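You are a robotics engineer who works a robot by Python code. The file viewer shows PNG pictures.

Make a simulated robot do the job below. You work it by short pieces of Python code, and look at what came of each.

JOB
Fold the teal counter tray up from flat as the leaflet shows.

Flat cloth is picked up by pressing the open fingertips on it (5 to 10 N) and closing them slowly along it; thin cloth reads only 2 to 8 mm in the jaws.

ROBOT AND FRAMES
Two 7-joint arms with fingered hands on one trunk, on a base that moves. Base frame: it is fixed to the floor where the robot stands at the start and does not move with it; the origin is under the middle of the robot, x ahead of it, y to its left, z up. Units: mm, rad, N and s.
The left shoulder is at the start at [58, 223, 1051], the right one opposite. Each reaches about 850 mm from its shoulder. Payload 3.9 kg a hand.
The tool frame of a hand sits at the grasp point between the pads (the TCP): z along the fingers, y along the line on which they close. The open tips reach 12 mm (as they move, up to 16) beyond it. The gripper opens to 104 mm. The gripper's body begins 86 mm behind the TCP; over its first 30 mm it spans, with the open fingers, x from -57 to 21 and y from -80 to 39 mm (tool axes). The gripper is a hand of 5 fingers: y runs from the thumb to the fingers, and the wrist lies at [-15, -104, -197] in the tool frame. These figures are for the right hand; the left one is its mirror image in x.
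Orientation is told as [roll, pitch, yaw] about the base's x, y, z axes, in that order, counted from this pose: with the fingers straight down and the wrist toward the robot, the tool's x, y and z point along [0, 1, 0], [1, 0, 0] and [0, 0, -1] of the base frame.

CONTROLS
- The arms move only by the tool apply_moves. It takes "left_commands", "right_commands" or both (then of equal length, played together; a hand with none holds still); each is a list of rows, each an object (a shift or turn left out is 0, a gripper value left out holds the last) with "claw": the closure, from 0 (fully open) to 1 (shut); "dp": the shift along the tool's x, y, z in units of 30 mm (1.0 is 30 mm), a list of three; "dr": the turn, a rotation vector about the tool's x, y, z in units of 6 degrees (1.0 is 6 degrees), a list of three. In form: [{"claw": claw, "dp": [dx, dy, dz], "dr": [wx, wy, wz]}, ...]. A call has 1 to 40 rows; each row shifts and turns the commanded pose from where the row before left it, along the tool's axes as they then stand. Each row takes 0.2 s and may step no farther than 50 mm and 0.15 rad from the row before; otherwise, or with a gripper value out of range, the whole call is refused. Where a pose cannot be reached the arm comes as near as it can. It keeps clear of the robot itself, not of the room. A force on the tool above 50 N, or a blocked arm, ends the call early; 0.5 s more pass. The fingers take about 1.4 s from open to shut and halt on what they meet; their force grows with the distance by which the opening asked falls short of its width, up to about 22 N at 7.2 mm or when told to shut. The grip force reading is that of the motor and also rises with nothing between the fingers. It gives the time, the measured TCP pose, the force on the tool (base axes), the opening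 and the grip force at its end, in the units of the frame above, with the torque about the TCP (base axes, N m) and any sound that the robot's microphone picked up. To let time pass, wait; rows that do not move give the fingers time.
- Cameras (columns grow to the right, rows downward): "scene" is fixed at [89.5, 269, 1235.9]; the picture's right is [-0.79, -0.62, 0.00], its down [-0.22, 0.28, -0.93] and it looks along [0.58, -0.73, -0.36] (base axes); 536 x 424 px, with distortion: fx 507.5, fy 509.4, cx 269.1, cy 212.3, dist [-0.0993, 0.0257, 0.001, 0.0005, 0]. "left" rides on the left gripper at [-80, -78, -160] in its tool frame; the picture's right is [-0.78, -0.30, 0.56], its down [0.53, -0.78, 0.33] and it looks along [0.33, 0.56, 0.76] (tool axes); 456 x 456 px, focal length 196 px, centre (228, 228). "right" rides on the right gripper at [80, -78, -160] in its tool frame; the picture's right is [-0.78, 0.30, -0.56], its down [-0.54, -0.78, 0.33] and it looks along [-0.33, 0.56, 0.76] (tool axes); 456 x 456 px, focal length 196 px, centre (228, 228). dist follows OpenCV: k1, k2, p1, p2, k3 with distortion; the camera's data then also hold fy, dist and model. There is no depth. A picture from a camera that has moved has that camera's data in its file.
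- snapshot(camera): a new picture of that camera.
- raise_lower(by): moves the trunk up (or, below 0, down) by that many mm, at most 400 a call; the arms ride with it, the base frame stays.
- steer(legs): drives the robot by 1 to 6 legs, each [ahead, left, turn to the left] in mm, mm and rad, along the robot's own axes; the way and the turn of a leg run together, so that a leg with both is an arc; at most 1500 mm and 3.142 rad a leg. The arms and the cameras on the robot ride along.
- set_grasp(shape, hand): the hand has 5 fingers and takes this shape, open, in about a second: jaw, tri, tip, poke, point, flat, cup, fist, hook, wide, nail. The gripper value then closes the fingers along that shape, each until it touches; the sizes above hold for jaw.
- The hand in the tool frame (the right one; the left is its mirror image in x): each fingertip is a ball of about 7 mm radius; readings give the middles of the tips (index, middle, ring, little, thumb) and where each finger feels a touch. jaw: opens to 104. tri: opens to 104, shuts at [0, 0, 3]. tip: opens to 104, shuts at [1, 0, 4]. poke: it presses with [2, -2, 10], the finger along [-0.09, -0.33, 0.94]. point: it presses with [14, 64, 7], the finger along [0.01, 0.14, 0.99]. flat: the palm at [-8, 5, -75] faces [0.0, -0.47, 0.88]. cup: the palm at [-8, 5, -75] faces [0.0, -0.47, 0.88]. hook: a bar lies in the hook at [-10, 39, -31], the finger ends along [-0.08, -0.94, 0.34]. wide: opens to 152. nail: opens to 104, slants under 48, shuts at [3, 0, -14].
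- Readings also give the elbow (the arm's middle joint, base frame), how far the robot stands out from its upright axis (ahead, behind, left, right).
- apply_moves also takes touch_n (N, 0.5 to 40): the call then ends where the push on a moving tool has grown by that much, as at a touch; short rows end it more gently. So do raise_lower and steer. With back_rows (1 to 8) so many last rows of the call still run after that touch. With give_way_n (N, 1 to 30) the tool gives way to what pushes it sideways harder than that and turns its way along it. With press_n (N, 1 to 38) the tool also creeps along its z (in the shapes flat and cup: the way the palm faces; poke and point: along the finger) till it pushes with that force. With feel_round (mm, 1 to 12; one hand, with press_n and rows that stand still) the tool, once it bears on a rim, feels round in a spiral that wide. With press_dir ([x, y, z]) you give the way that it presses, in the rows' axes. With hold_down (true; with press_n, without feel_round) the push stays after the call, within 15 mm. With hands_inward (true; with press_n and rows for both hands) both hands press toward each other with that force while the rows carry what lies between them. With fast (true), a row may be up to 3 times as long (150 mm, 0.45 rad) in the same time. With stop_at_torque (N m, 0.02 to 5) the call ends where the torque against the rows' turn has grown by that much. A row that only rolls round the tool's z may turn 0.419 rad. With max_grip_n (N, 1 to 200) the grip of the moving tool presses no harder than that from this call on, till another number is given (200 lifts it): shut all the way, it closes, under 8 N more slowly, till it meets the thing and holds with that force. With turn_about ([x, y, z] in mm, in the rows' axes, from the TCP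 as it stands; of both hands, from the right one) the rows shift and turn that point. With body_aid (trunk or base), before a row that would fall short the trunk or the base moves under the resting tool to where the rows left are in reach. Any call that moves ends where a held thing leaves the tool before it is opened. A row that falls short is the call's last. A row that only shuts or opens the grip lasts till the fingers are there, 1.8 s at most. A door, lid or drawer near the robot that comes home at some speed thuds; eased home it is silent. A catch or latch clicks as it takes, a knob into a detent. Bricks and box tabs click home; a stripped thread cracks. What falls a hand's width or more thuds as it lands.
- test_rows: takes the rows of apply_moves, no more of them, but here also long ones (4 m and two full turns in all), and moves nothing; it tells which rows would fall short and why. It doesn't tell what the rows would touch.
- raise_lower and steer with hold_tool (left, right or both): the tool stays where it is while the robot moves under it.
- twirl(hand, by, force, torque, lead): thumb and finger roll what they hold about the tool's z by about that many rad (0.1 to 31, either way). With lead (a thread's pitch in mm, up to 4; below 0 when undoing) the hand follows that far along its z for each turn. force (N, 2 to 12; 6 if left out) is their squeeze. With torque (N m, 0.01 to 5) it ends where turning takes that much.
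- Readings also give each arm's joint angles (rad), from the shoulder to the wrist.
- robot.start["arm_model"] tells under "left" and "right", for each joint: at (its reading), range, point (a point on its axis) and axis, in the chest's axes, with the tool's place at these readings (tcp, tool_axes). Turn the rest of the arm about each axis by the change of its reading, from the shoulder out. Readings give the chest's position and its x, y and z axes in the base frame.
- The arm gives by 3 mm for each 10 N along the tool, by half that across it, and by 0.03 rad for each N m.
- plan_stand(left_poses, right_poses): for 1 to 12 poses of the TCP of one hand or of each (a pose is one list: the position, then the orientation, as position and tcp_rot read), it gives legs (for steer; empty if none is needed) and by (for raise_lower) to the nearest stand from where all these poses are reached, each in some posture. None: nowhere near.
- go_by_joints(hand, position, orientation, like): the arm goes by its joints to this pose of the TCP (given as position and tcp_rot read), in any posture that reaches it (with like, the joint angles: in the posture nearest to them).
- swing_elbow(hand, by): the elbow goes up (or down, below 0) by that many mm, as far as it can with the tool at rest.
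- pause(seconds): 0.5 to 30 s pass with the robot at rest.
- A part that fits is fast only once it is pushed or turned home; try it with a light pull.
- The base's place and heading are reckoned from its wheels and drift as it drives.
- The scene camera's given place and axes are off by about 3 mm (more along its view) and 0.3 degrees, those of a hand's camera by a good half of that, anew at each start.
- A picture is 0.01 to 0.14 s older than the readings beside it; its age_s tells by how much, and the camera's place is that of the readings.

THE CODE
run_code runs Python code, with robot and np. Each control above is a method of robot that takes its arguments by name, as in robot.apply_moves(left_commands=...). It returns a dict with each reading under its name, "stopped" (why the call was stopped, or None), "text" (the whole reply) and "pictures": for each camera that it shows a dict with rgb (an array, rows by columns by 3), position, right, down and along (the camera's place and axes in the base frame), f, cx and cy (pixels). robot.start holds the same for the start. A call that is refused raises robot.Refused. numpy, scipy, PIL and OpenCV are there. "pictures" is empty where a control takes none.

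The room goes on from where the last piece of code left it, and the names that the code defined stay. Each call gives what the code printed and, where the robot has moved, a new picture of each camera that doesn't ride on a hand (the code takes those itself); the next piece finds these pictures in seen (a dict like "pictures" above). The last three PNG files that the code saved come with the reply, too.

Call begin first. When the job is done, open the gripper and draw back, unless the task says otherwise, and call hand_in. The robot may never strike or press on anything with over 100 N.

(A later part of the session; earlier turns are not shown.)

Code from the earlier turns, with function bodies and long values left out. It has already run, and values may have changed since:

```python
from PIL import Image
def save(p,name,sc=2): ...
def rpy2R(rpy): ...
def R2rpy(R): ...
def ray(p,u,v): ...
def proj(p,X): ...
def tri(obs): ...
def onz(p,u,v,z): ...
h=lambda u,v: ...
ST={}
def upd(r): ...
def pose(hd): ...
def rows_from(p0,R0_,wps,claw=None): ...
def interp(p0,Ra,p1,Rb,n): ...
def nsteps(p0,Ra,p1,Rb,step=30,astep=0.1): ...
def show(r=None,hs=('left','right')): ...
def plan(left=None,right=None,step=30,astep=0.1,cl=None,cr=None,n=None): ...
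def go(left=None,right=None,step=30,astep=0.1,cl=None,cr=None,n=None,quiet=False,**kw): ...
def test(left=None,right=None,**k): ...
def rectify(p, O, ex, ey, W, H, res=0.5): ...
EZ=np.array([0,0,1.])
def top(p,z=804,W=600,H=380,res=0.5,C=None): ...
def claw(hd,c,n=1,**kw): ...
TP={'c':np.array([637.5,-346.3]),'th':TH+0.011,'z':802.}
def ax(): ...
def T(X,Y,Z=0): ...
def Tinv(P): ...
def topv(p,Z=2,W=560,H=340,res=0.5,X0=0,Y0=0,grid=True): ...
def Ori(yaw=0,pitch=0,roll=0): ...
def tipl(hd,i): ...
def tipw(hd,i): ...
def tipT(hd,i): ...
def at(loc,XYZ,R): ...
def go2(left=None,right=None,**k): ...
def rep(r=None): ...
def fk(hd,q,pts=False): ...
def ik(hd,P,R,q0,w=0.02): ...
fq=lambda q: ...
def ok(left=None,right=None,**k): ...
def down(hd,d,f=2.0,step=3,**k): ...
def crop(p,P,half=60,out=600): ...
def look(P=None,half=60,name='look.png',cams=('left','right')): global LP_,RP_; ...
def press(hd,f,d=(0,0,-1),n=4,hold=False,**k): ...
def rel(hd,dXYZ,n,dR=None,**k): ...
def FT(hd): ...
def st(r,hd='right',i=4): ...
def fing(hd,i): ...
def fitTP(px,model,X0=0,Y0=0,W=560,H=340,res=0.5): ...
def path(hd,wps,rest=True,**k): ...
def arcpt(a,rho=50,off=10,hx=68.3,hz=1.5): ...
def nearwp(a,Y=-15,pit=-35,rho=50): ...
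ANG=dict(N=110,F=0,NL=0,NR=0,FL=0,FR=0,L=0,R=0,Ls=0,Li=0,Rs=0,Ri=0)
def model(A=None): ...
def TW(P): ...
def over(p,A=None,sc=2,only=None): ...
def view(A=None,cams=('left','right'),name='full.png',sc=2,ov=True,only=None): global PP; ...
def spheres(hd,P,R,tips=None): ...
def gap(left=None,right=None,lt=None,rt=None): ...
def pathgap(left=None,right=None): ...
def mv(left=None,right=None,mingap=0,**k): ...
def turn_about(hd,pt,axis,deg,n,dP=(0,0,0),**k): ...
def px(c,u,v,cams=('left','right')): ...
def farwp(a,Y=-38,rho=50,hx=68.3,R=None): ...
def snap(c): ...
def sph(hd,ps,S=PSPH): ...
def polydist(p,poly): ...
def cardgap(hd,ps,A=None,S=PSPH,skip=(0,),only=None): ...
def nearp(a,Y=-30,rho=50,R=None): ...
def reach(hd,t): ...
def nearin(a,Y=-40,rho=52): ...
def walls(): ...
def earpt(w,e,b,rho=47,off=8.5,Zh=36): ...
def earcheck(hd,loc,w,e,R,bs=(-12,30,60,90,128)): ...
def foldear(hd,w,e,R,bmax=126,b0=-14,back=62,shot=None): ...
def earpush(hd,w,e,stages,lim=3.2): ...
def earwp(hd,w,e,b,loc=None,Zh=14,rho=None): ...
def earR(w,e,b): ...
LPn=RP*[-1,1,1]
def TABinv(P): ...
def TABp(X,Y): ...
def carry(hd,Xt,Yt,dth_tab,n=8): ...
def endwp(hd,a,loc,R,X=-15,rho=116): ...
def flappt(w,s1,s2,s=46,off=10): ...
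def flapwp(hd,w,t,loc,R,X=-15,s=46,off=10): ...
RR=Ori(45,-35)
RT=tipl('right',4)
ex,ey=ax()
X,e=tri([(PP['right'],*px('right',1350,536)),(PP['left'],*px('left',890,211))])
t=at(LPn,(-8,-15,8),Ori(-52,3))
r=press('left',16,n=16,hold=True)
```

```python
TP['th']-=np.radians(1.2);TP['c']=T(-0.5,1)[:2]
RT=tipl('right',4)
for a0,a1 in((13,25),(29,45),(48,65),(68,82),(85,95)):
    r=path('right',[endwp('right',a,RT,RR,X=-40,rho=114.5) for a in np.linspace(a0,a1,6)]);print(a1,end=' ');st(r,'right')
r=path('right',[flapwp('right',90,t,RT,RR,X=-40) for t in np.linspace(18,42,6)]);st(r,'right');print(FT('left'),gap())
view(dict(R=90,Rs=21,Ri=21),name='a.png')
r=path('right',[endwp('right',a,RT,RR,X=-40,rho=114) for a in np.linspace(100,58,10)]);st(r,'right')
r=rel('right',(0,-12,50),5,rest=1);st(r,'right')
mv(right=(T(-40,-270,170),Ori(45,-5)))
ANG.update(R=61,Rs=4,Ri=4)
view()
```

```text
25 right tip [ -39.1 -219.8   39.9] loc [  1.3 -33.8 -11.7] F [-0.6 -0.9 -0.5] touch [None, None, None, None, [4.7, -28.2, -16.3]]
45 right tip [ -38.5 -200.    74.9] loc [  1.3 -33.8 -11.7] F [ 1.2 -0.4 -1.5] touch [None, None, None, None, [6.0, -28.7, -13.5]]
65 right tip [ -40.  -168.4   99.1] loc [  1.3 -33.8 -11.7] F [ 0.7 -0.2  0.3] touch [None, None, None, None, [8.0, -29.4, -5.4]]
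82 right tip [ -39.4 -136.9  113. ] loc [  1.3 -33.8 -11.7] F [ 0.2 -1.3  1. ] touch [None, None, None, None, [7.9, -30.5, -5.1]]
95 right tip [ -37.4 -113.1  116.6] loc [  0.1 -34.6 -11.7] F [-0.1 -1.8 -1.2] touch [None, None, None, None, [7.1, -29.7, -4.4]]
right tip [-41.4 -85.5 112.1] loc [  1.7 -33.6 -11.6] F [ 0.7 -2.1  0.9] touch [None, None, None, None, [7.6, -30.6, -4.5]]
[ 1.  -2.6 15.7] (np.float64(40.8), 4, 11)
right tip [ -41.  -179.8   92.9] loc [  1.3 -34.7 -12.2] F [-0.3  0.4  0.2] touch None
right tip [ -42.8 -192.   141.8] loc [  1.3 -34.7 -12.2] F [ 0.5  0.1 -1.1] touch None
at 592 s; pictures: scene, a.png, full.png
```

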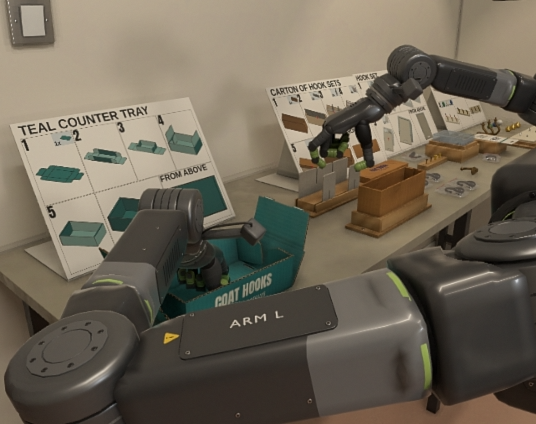

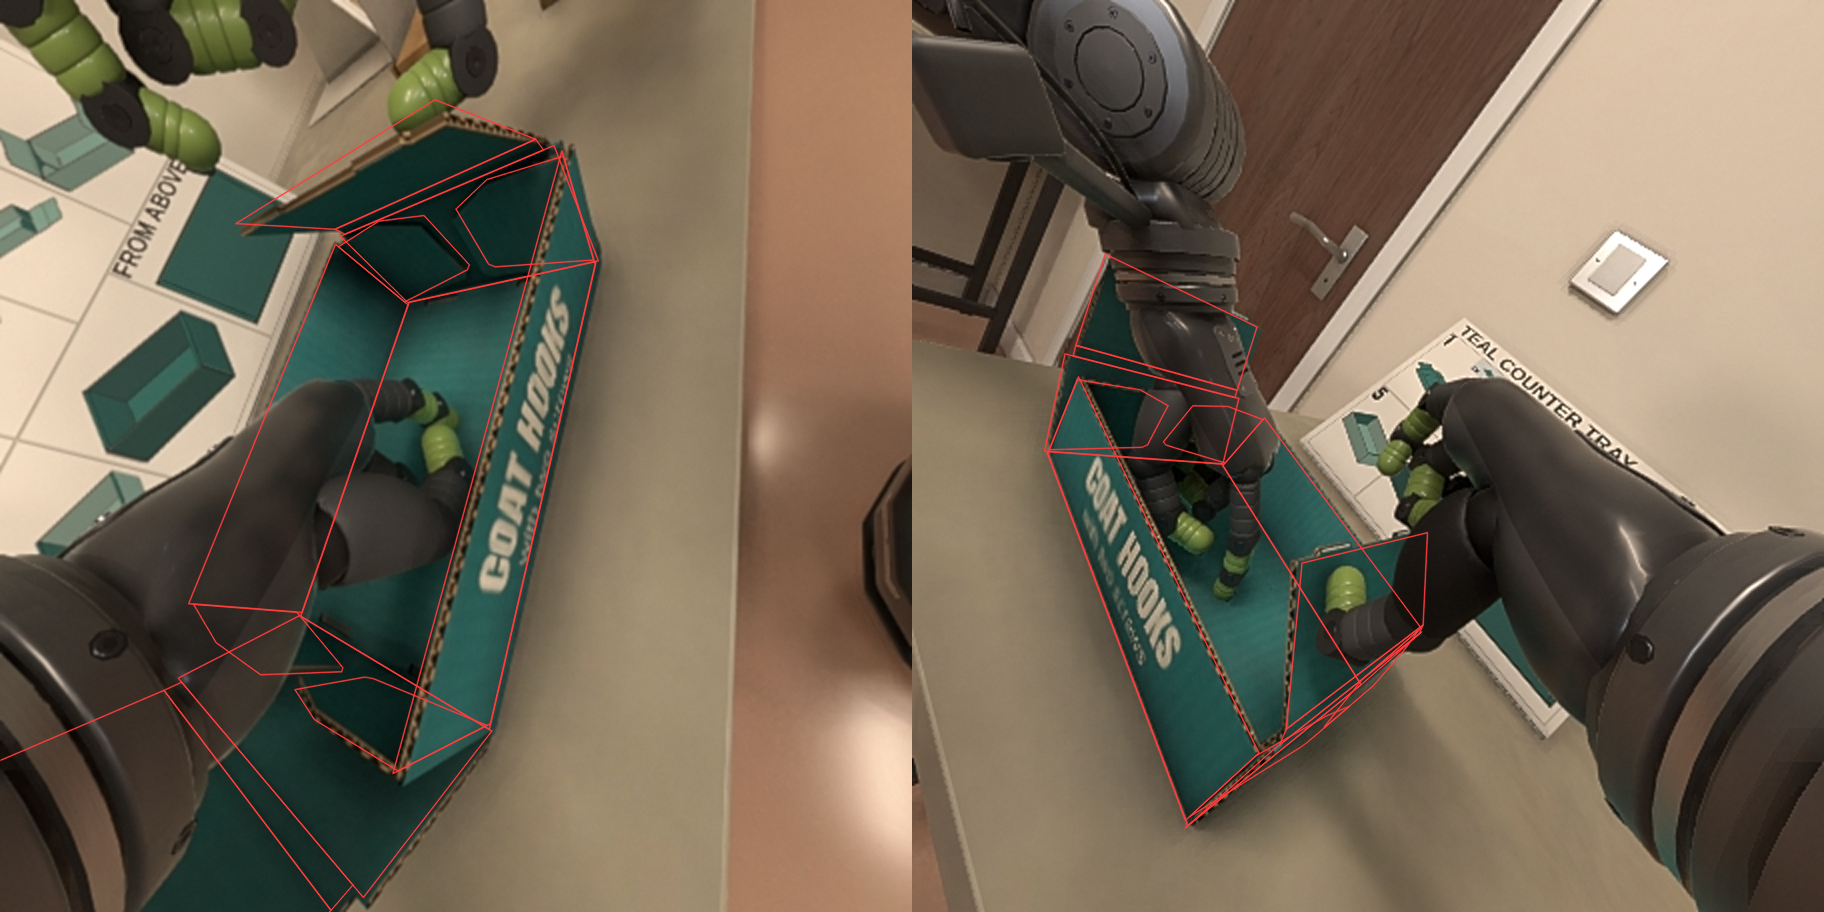

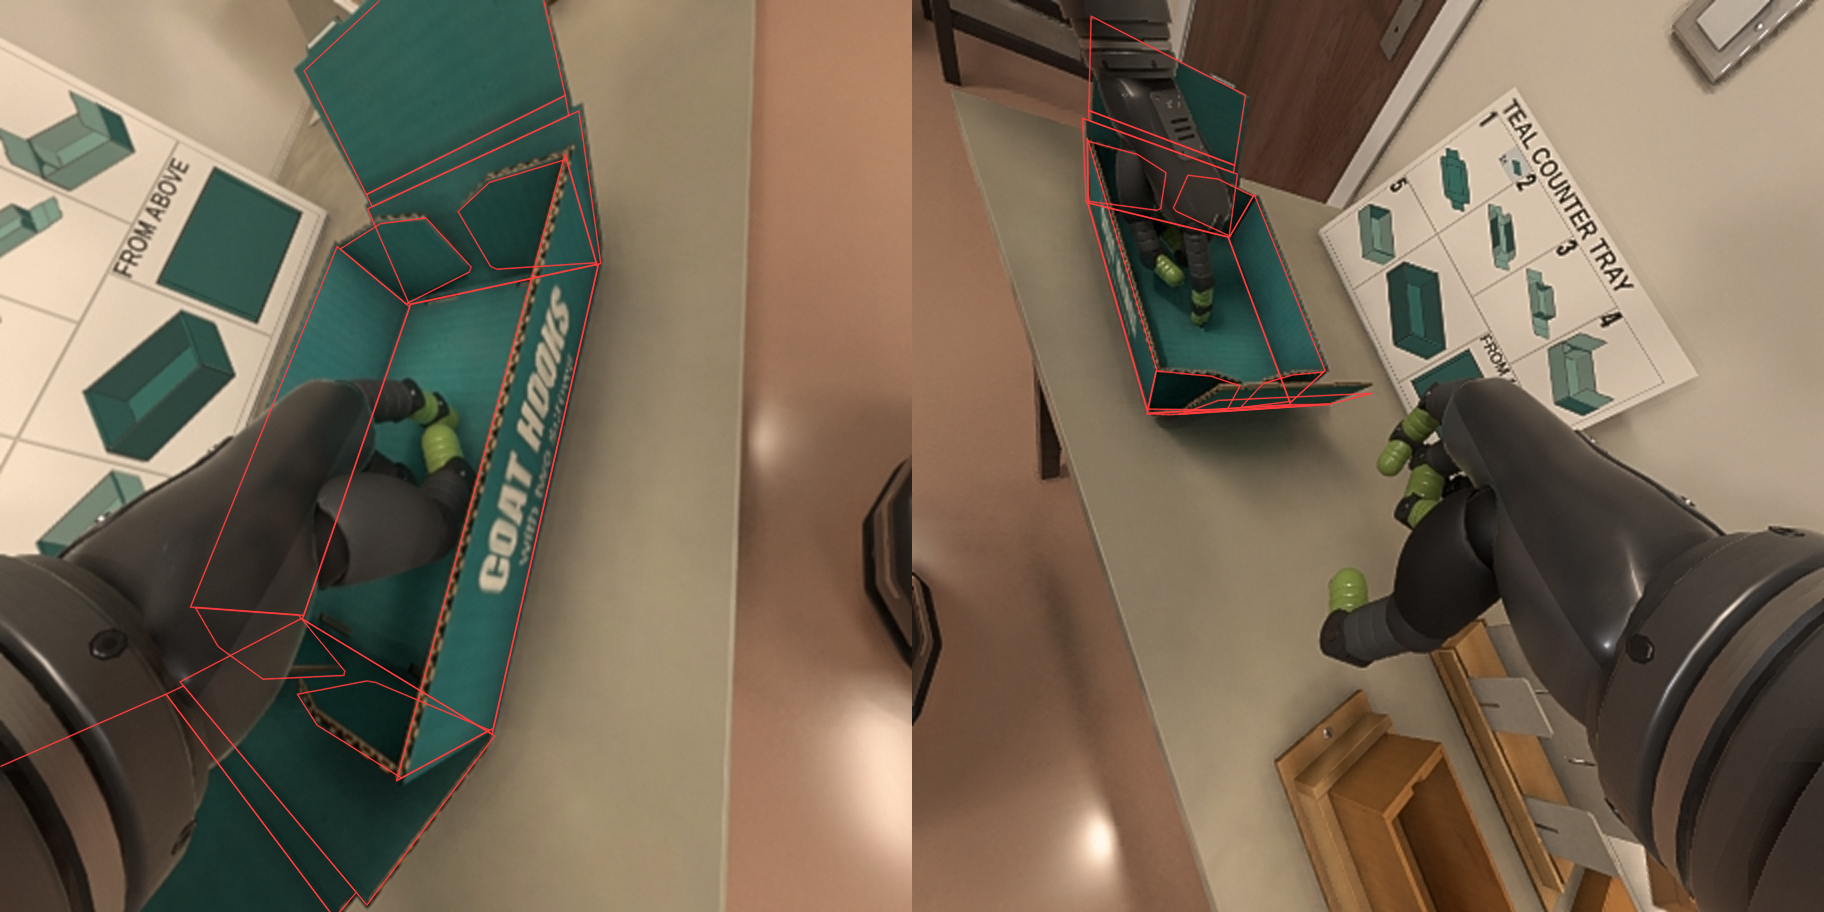

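```python
ANG.update(R=63,Rs=5,Ri=5)
r=rel('left',(0,0,12),3)
t=at(LPn,(2,16,8),Ori(-58,5));print(cardgap('left',t,skip=(0,1)))
mv(left=at(tipl('left',0),(2,16,17),Ori(-58,5)),step=10)
r=press('left',16,n=14,hold=True);st(r,'left',0)
upd(robot.set_grasp(shape='jaw',hand='right'))
JT={}
for c in(0.3,0.5,0.6,0.7,0.8,0.9):
    r=claw('right',c,3,max_grip_n=200);JT[c]=np.array(ST['right_fingertips']);print(c,ST['right_grip_width'],ST['right_fingertips'])
r=claw('right',0.5,3)
mv(right=(T(0,-125,185),Ori(80,5)))
view()
Image.fromarray(np.vstack([topv(PP['right'],Z=2.5,H=240),topv(PP['right'],Z=63.5,H=240),topv(PP['left'],Z=2.5,H=240)])).save('a.png')
```

```text
(18.1, 6, 'N')
left tip [7.8 0.5 6.5] loc [-14.8  65.7  -1. ] F [ 0.4  1.8 14.6] touch [[-15.2, 68.7, 3.0], None, None, None, None]
0.3 73.4 [[5.8, 43.7, 4.2], [-11.5, 42.6, 4.4], [-28.0, 43.7, 0.3], [-42.9, 45.6, -12.8], [0.3, -44.0, 3.5]]
0.5 52.0 [[5.5, 33.5, 3.8], [-11.2, 33.3, 4.6], [-27.6, 34.2, 0.2], [-43.6, 36.1, -11.9], [-0.6, -32.9, 2.0]]
0.6 41.4 [[5.8, 28.6, 4.5], [-11.4, 27.6, 3.7], [-27.9, 28.9, -0.2], [-43.6, 30.8, -12.2], [-0.2, -28.8, 2.7]]
0.7 30.8 [[6.3, 21.7, 4.9], [-11.2, 22.9, 2.9], [-27.6, 23.0, -0.7], [-42.9, 25.6, -12.2], [0.4, -23.2, 3.2]]
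0.8 20.7 [[6.3, 16.7, 4.1], [-10.9, 17.5, 4.5], [-28.2, 18.4, -0.1], [-42.7, 20.7, -12.4], [-0.1, -17.7, 3.5]]
0.9 9.0 [[6.5, 12.3, 4.2], [-10.6, 13.0, 4.0], [-28.7, 12.9, 0.1], [-43.1, 15.2, -12.2], [0.5, -12.9, 3.1]]
at 614 s; pictures: scene, full.png, a.png
```

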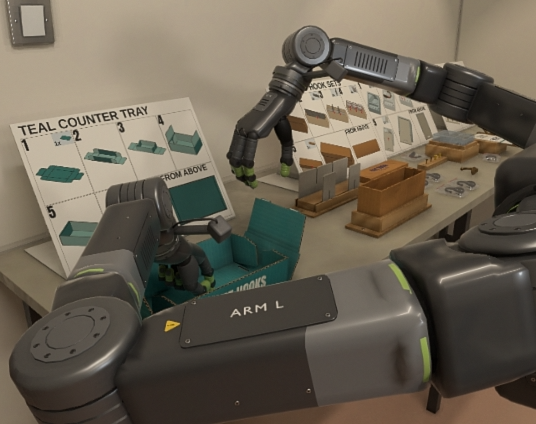

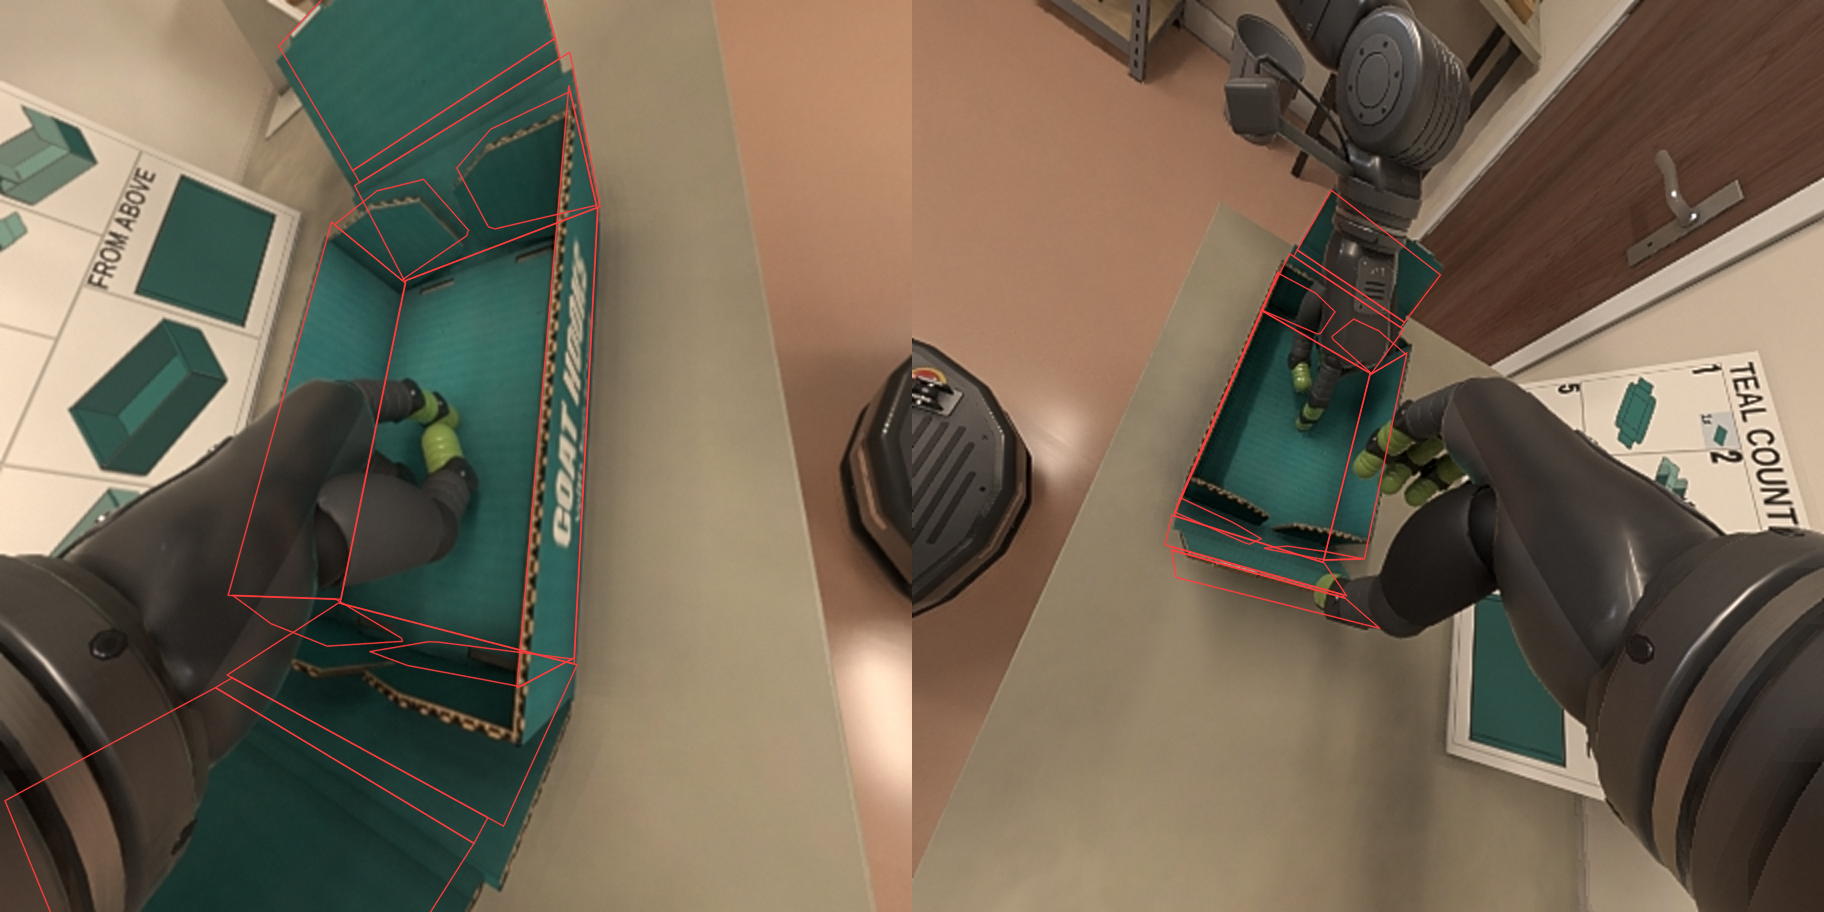

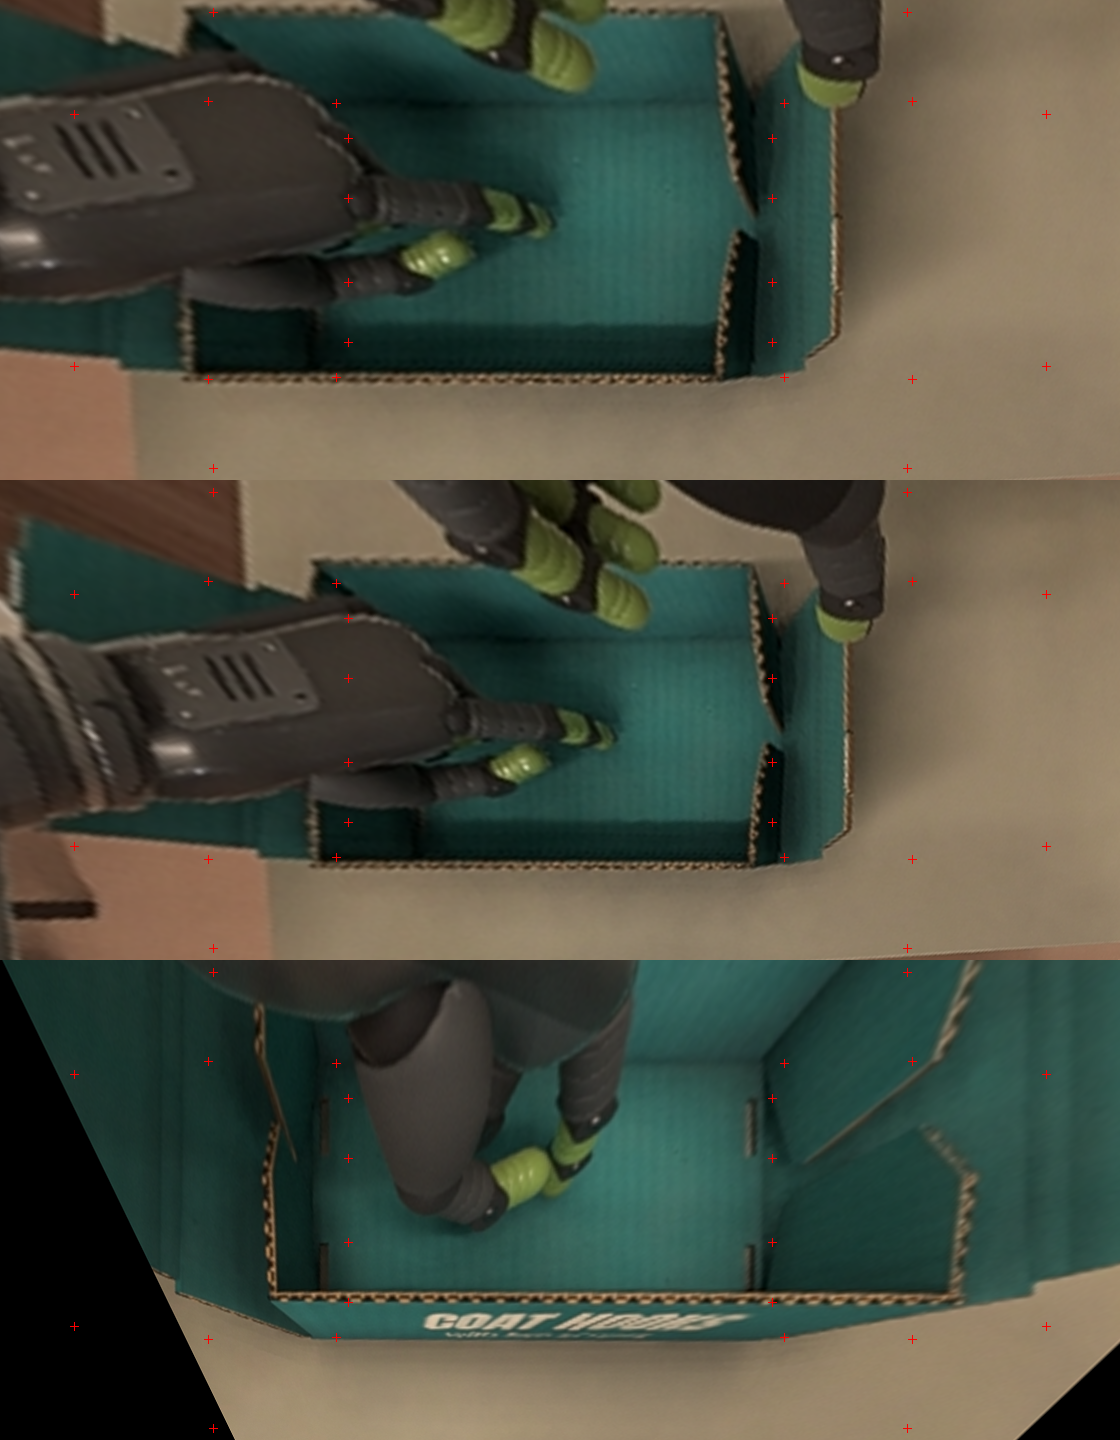

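```python
TP['c']=T(0,13)[:2]
r=rel('left',(0,0,28),5,rest=1);st(r,'left',0)
mv(left=at(LPn,(2,18,30),Ori(-58,5)),step=10);st(r,'left',0)
mv(left=at(LPn,(2,18,16),Ori(-58,5)),step=10);print(tipT('left',0),tipl('left',0))
r=press('left',14,n=14,hold=True);st(r,'left',0)
view()
Image.fromarray(np.vstack([topv(PP['right'],Z=2.5,H=240),topv(PP['right'],Z=63.5,H=240),topv(PP['left'],Z=2.5,H=240)])).save('a.png')
```

```text
left tip [ 4.7 -7.3 24.8] loc [-13.8  62.1  -0.4] F [-0.5 -0.4  0.4] touch None
left tip [ 0.6 16.9 32.2] loc [-13.8  62.1  -0.4] F [-0.6 -0.2 -0.6] touch None
[ 2.1 19.3 14.2] [-13.8  62.1  -0.4]
left tip [ 5.9 15.8  8.3] loc [-13.5  64.6  -1.2] F [-2.9  3.4 14.7] touch [[-14.7, 69.8, 3.9], None, None, None, None]
at 622 s; pictures: scene, full.png, a.png
```

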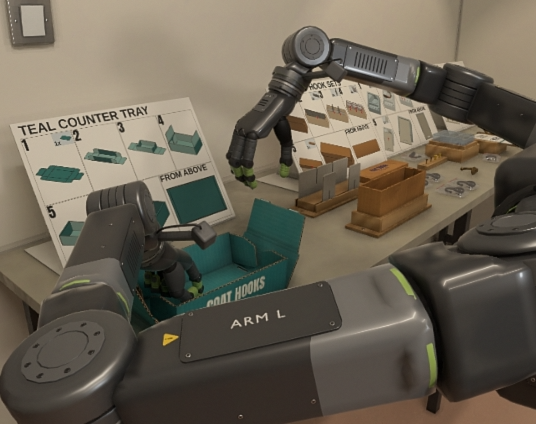

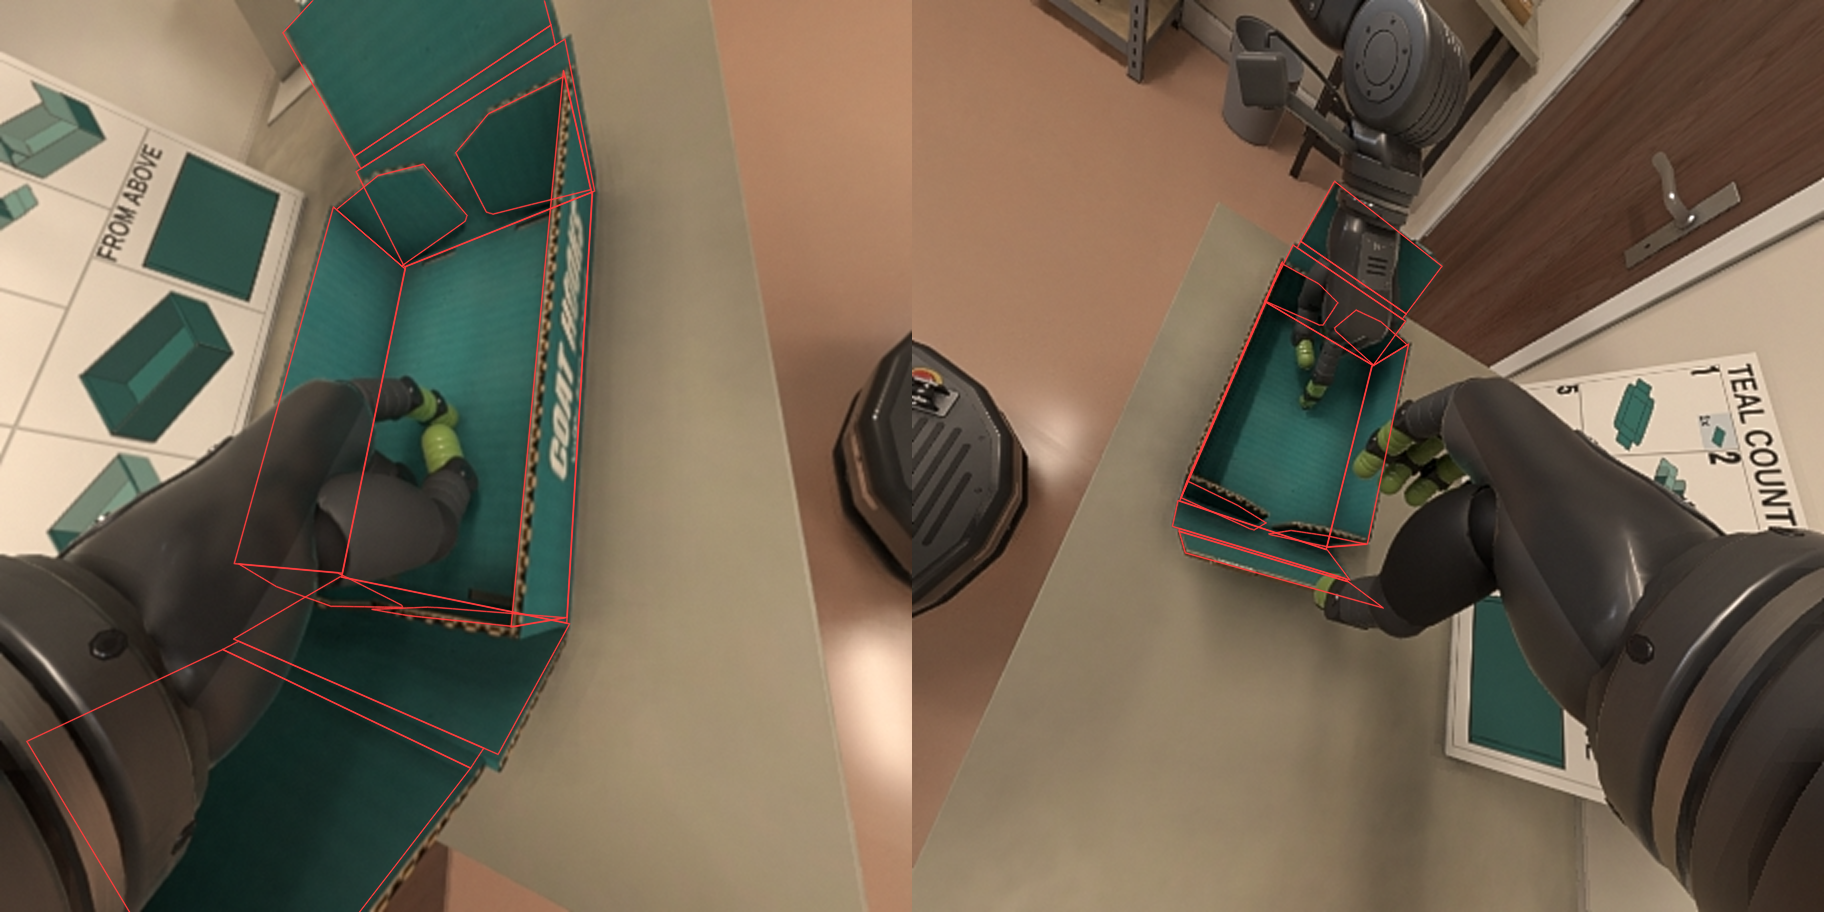

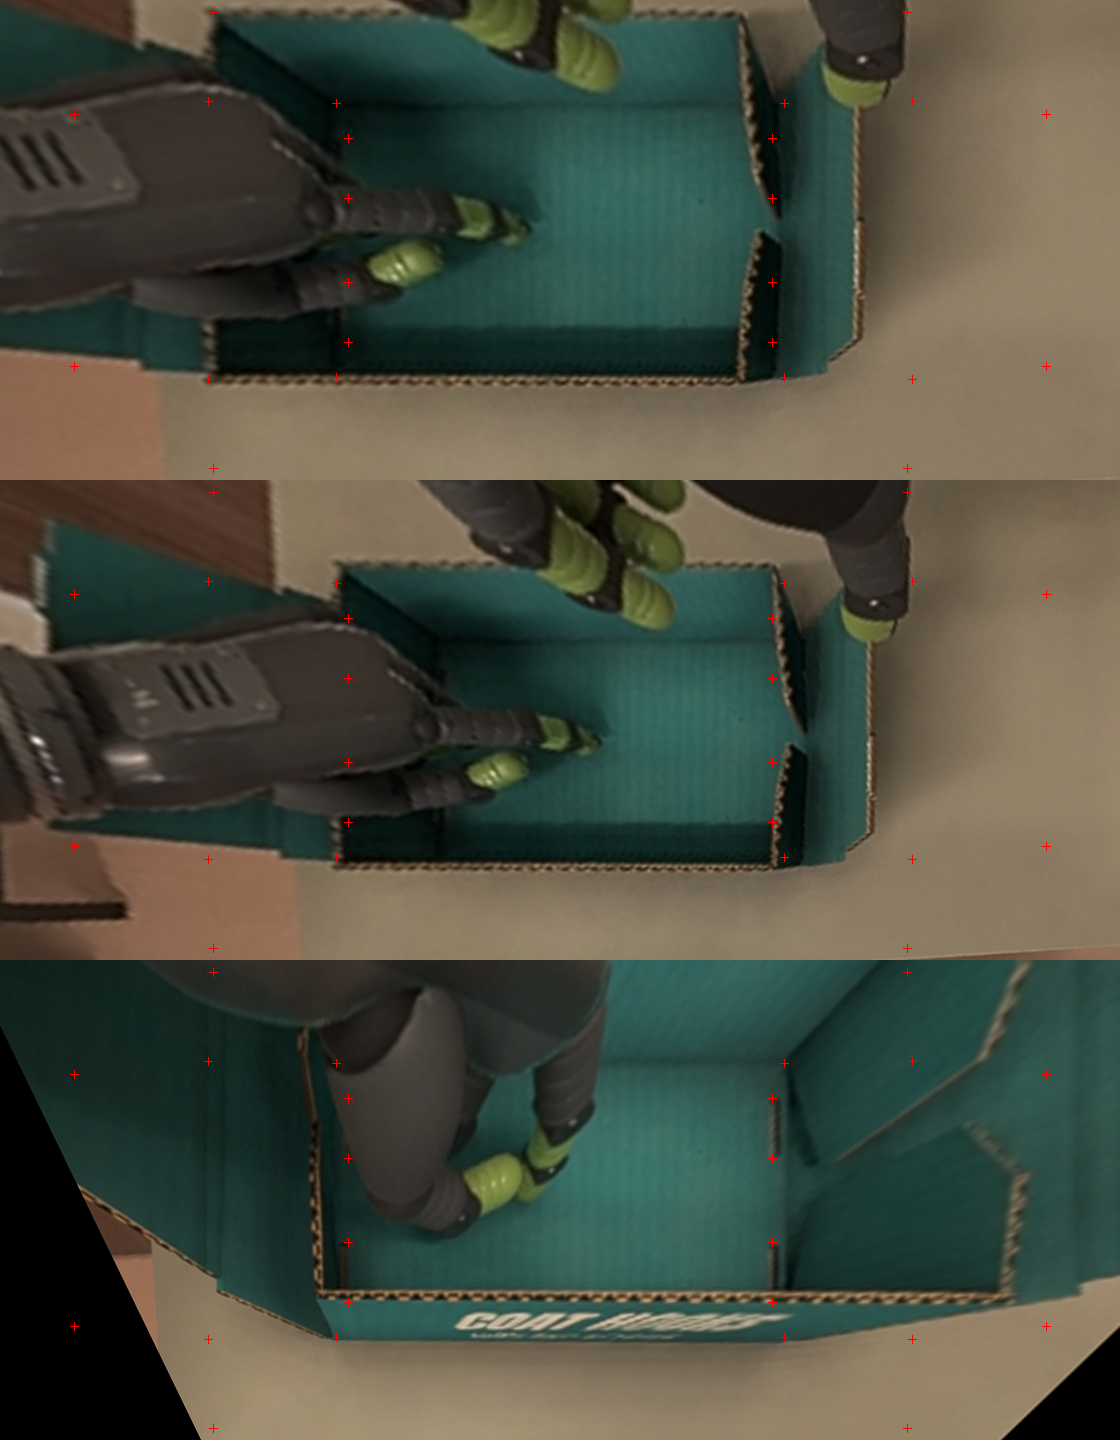

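```python
TP['c']=T(0,1)[:2]
def rollgeo(t,w=90):
    s=np.interp(t,[90,180],[46,38]);f=np.array(flappt(w,t/2,t/2,s,8.0))
    if t<=90:
        sep=66.2;pit=np.interp(t,[40,90],[-27,-22])
    else:
        th=np.array([121.8,np.interp(t,[90,120,150,180],[53,49,43,37])]);d=th-f;sep=np.hypot(*d);pit=np.degrees(np.arctan2(d[1],d[0]))
    return f,sep,pit
def rollwp(hd,t,w=90,X=2,sep=None):
    f,sp,pit=rollgeo(t,w);sp=sp if sep is None else sep;sg=1 if hd=='left' else -1
    loc=np.array([11*sg,sp/2,4.]);P,R=at(loc,(X,sg*f[0],f[1]),Ori(-sg*88,pit))
    return P,R,0.5+(66.2-sp)/102
def jawtips(hd,sp):
    m=-1 if hd=='left' else 1
    return [[6*m,sp/2,4],[-11*m,sp/2,4],[-28*m,sp/2,0],[-43*m,sp/2+2,-12],[0,-sp/2,3]]
for w,t in[(50,10),(63,10),(80,12),(90,20),(90,45),(90,70),(90,90),(90,105),(90,120),(90,135),(90,150),(90,165),(90,180)]:
    f,sp,pit=rollgeo(t,w);P,R,c=rollwp('right',t,w)
    print(w,t,f,round(sp,1),round(pit),round(c,2),'thumb',Tinv(P+R@[0,-sp/2,3]),'wrist',TABinv(P+R@[-15,-104,-197]),(P+R@[-15,-104,-197])[2].round()-800,gap(None,(P,R),rt=jawtips('right',sp))[0].round(),reach('right',(P,R)))
```

```text
50 10 [187.2  91.9] 66.2 -27 0.5 thumb [ -11.1 -246.2   62.8] wrist [ -51.3 -302.9] 209.0 187.0 ([1.33, 0.81, -1.11, 1.52, 2.21, -1.02, -1.07], np.float64(0.0))
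63 10 [164.9 106.5] 66.2 -27 0.5 thumb [ -11.1 -223.9   77.3] wrist [ -49.8 -280.7] 223.0 165.0 ([1.37, 0.77, -1.12, 1.53, 2.18, -1.0, -1.01], np.float64(0.0))
80 12 [130.2 117.6] 66.2 -27 0.5 thumb [ -11.1 -189.2   88.4] wrist [ -47.6 -246.1] 234.0 133.0 ([1.4, 0.7, -1.14, 1.54, 2.13, -0.96, -0.92], np.float64(0.0))
90 20 [102.8 118.2] 66.2 -27 0.5 thumb [ -11.1 -161.8   89. ] wrist [ -45.9 -218.7] 235.0 106.0 ([1.41, 0.65, -1.16, 1.53, 2.09, -0.93, -0.88], np.float64(0.0))
90 45 [ 82.7 110. ] 66.2 -26 0.5 thumb [ -11.1 -141.9   81.3] wrist [ -44.5 -197.6] 229.0 84.0 ([1.42, 0.6, -1.18, 1.51, 2.05, -0.9, -0.85], np.float64(0.0))
90 70 [67.7 94.3] 66.2 -24 0.5 thumb [ -11.1 -128.2   68.3] wrist [ -43.1 -177.4] 222.0 68.0 ([1.43, 0.56, -1.22, 1.5, 2.01, -0.89, -0.82], np.float64(0.0))
90 90 [61.3 78.2] 66.2 -22 0.5 thumb [ -11.1 -122.6   54.4] wrist [ -42.2 -166.4] 213.0 61.0 ([1.44, 0.54, -1.26, 1.48, 1.98, -0.88, -0.8], np.float64(0.0))
90 105 [61.4 65.7] 62.1 -14 0.54 thumb [ -11.1 -121.6   52. ] wrist [ -39.9 -143.1] 229.0 64.0 ([1.53, 0.49, -1.35, 1.46, 1.91, -0.94, -0.7], np.float64(0.0))
90 120 [64.6 54.1] 57.4 -5 0.59 thumb [ -11.  -121.5   50. ] wrist [ -37.3 -117.5] 243.0 62.0 ([1.61, 0.43, -1.43, 1.42, 1.85, -1.01, -0.61], np.float64(0.0))
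90 135 [70.4 43.9] 51.5 2 0.64 thumb [ -10.8 -121.3   47. ] wrist [-34.9 -95. ] 250.0 48.0 ([1.67, 0.38, -1.49, 1.38, 1.81, -1.09, -0.55], np.float64(0.0))
90 150 [78.2 35.9] 44.2 9 0.72 thumb [ -10.5 -121.2   44. ] wrist [-32.5 -73.5] 255.0 35.0 ([1.71, 0.32, -1.54, 1.33, 1.78, -1.16, -0.51], np.float64(0.0))
90 165 [87.4 30.3] 35.8 16 0.8 thumb [ -10.2 -121.1   41. ] wrist [-30.2 -53.5] 257.0 26.0 ([1.74, 0.26, -1.58, 1.28, 1.75, -1.23, -0.49], np.float64(0.0))
90 180 [97.2 27.3] 26.4 22 0.89 thumb [  -9.8 -121.    37.9] wrist [-28.1 -35.9] 257.0 22.0 ([1.76, 0.21, -1.62, 1.24, 1.74, -1.3, -0.47], np.float64(0.0))
at 622 s; pictures: none, as the robot has not moved
```

```python
def rollgeo(t,w=90):
    s=np.interp(t,[90,180],[46,38]);f=np.array(flappt(w,t/2,t/2,s,8.0))
    if t<=90:
        sep=66.2;pit=np.interp(t,[40,90],[-27,-22])
    else:
        th=np.array([121.8,np.interp(t,[90,120,150,180],[53,48,41,33])]);d=th-f;sep=np.hypot(*d);pit=np.degrees(np.arctan2(d[1],d[0]))
    return f,sep,pit
def stj(r,hd):
    if r.get('stopped'): print('STOPPED',r['stopped'][:100])
    std=('t:','left_','right_','trunk','robot x','stands','chest','left joints','right joints','stopped in')
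    ex=[l for l in r['text'].split('\n') if not l.startswith(std)]
    if ex: print('  >>',' | '.join(ex))
    t=r.get(hd+'_touch');o='left' if hd=='right' else 'right'
    print('mid',tipT(hd,1),'thb',tipT(hd,4),'F',FT(hd),'w',ST[hd+'_grip_width'],'g',ST[hd+'_finger_force'],'tch',[int(x is not None) for x in t] if t else None,'hold',FT(o))
P,R,c=rollwp('right',10,48)
mv(right=(P+EZ*60+ax()[1]*-10,R));mv(right=(P,R),step=15)
r=path('right',[rollwp('right',np.interp(w,[50,90],[10,20]),w)[:2] for w in np.linspace(52,90,10)]);stj(r,'right')
view(dict(R=90,Rs=10,Ri=10),name='a.png')
for t0,t1 in((25,50),(55,75),(79,90)):
    r=path('right',[rollwp('right',t)[:2] for t in np.linspace(t0,t1,6)]);print(t1,end=' ');stj(r,'right')
view(dict(R=90,Rs=45,Ri=45))
```

```text
mid [   1.4 -104.2  119.5] thb [ -10.8 -164.6   90.4] F [ 0.2 -0.9 -0.1] w 50.4 g 0.1 tch [1, 0, 0, 0, 0] hold [-2.4  2.2 13.6]
50 mid [  1.  -77.  107.4] thb [ -12.  -138.    78.9] F [ 0.1 -1.4  0.9] w 52.9 g 0.0 tch [1, 0, 0, 0, 0] hold [-1.1  2.4 14.7]
75 mid [  2.8 -66.4  89.5] thb [ -10.8 -128.4   63.6] F [ 0.7 -0.5  2.3] w 52.8 g 0.1 tch [0, 1, 0, 0, 0] hold [-2.6  1.6 13.5]
90 mid [  0.6 -59.7  78.1] thb [ -11.7 -123.8   53.7] F [-0.7  0.6  0.8] w 53.1 g 0.0 tch [0, 1, 0, 0, 0] hold [-2.8  1.3 12.8]
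at 636 s; pictures: scene, a.png, full.png
```

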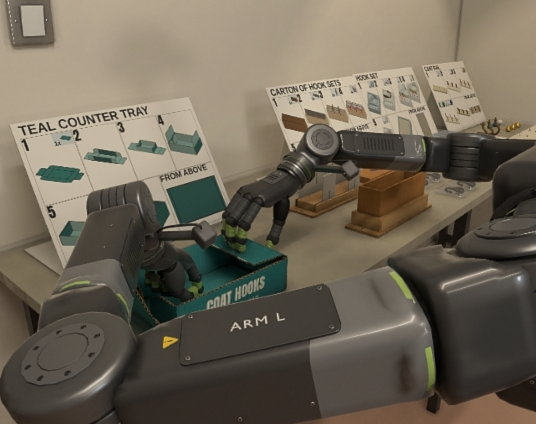

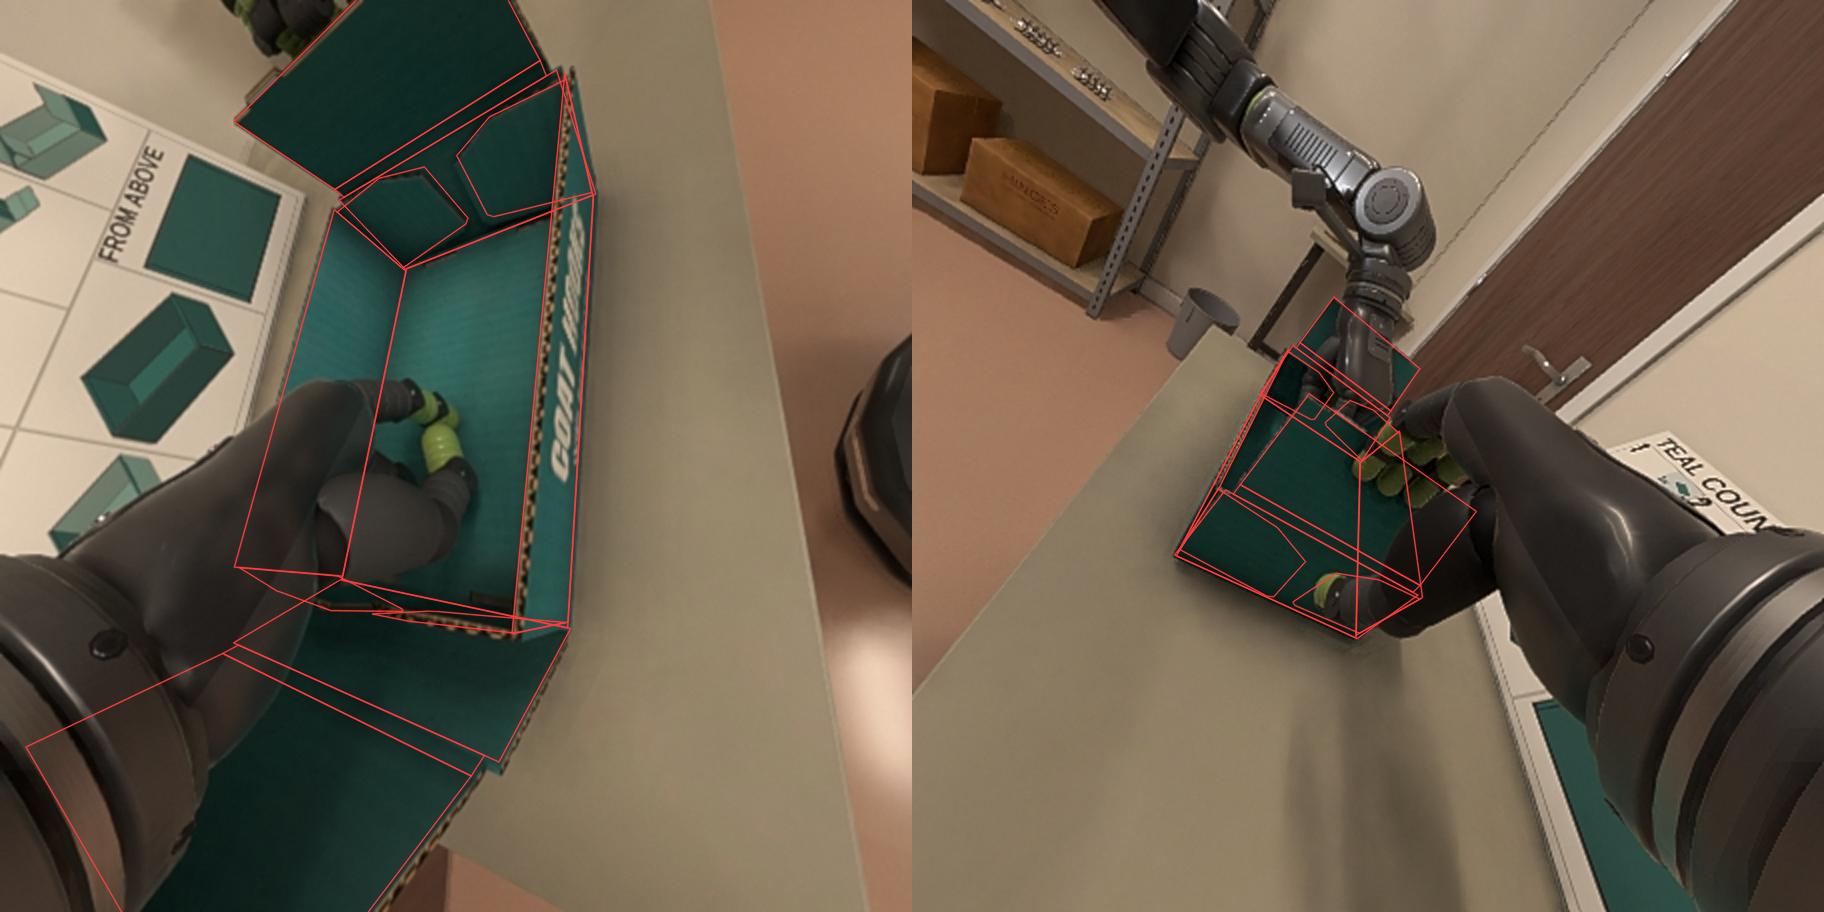

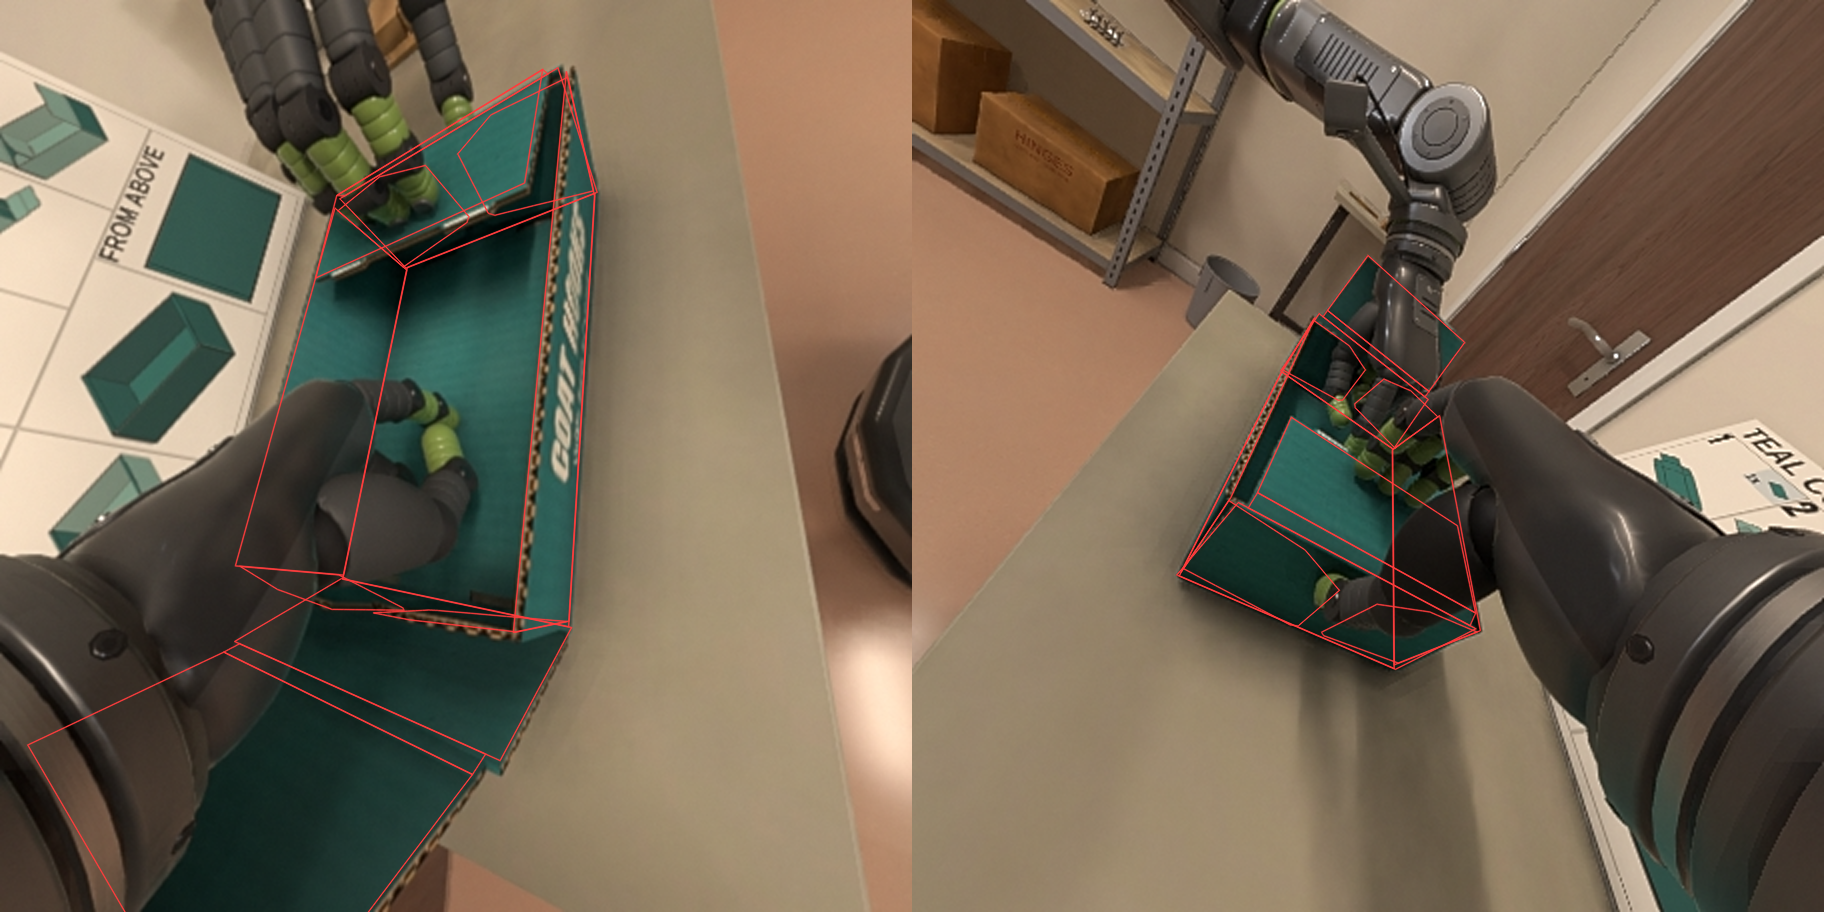

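```python
TT=np.linspace(90.01,180,400);SP=np.array([rollgeo(t)[1] for t in TT])
def t_of(sep): return float(np.interp(-sep,-SP,TT))
def rollB(hd,seps,tprev,X=2):
    wps=[]
    for sp in seps:
        t=max(t_of(sp),tprev+2)
        m=max(2,int((t-tprev)/4)+1)
        for k in range(1,m+1):
            tt=tprev+(t-tprev)*k/m;P,R,c=rollwp(hd,tt,X=X);wps.append((P,R,0.5+(66.2-sp)/102))
        tprev=t
    r=path(hd,wps);print(round(t),end=' ');stj(r,hd);return t
print([(s,round(t_of(s))) for s in np.arange(62.7,23,-3.5)])
t=rollB('right',[62.7,59.2],90)
t=rollB('right',[55.7,52.2],t)
view(dict(R=90,Rs=t/2,Ri=t/2))
```

```text
[(np.float64(62.7), 103), (np.float64(59.2), 115), (np.float64(55.7), 125), (np.float64(52.2), 133), (np.float64(48.7), 141), (np.float64(45.2), 148), (np.float64(41.7), 154), (np.float64(38.2), 160), (np.float64(34.7), 166), (np.float64(31.200000000000003), 171), (np.float64(27.700000000000003), 176), (np.float64(24.200000000000003), 180)]
115 mid [  2.9 -63.9  56.9] thb [ -10.9 -123.7   50. ] F [ 1.  -1.   2.3] w 45.4 g 0.0 tch [0, 1, 0, 0, 1] hold [-1.7  2.1 12.5]
133 mid [  2.  -68.9  46.3] thb [ -11.4 -122.1   47.6] F [-0.  -2.   3.8] w 37.4 g 2.4 tch [1, 1, 1, 0, 1] hold [-0.7  1.1 14.2]
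at 641 s; pictures: scene, full.png
```

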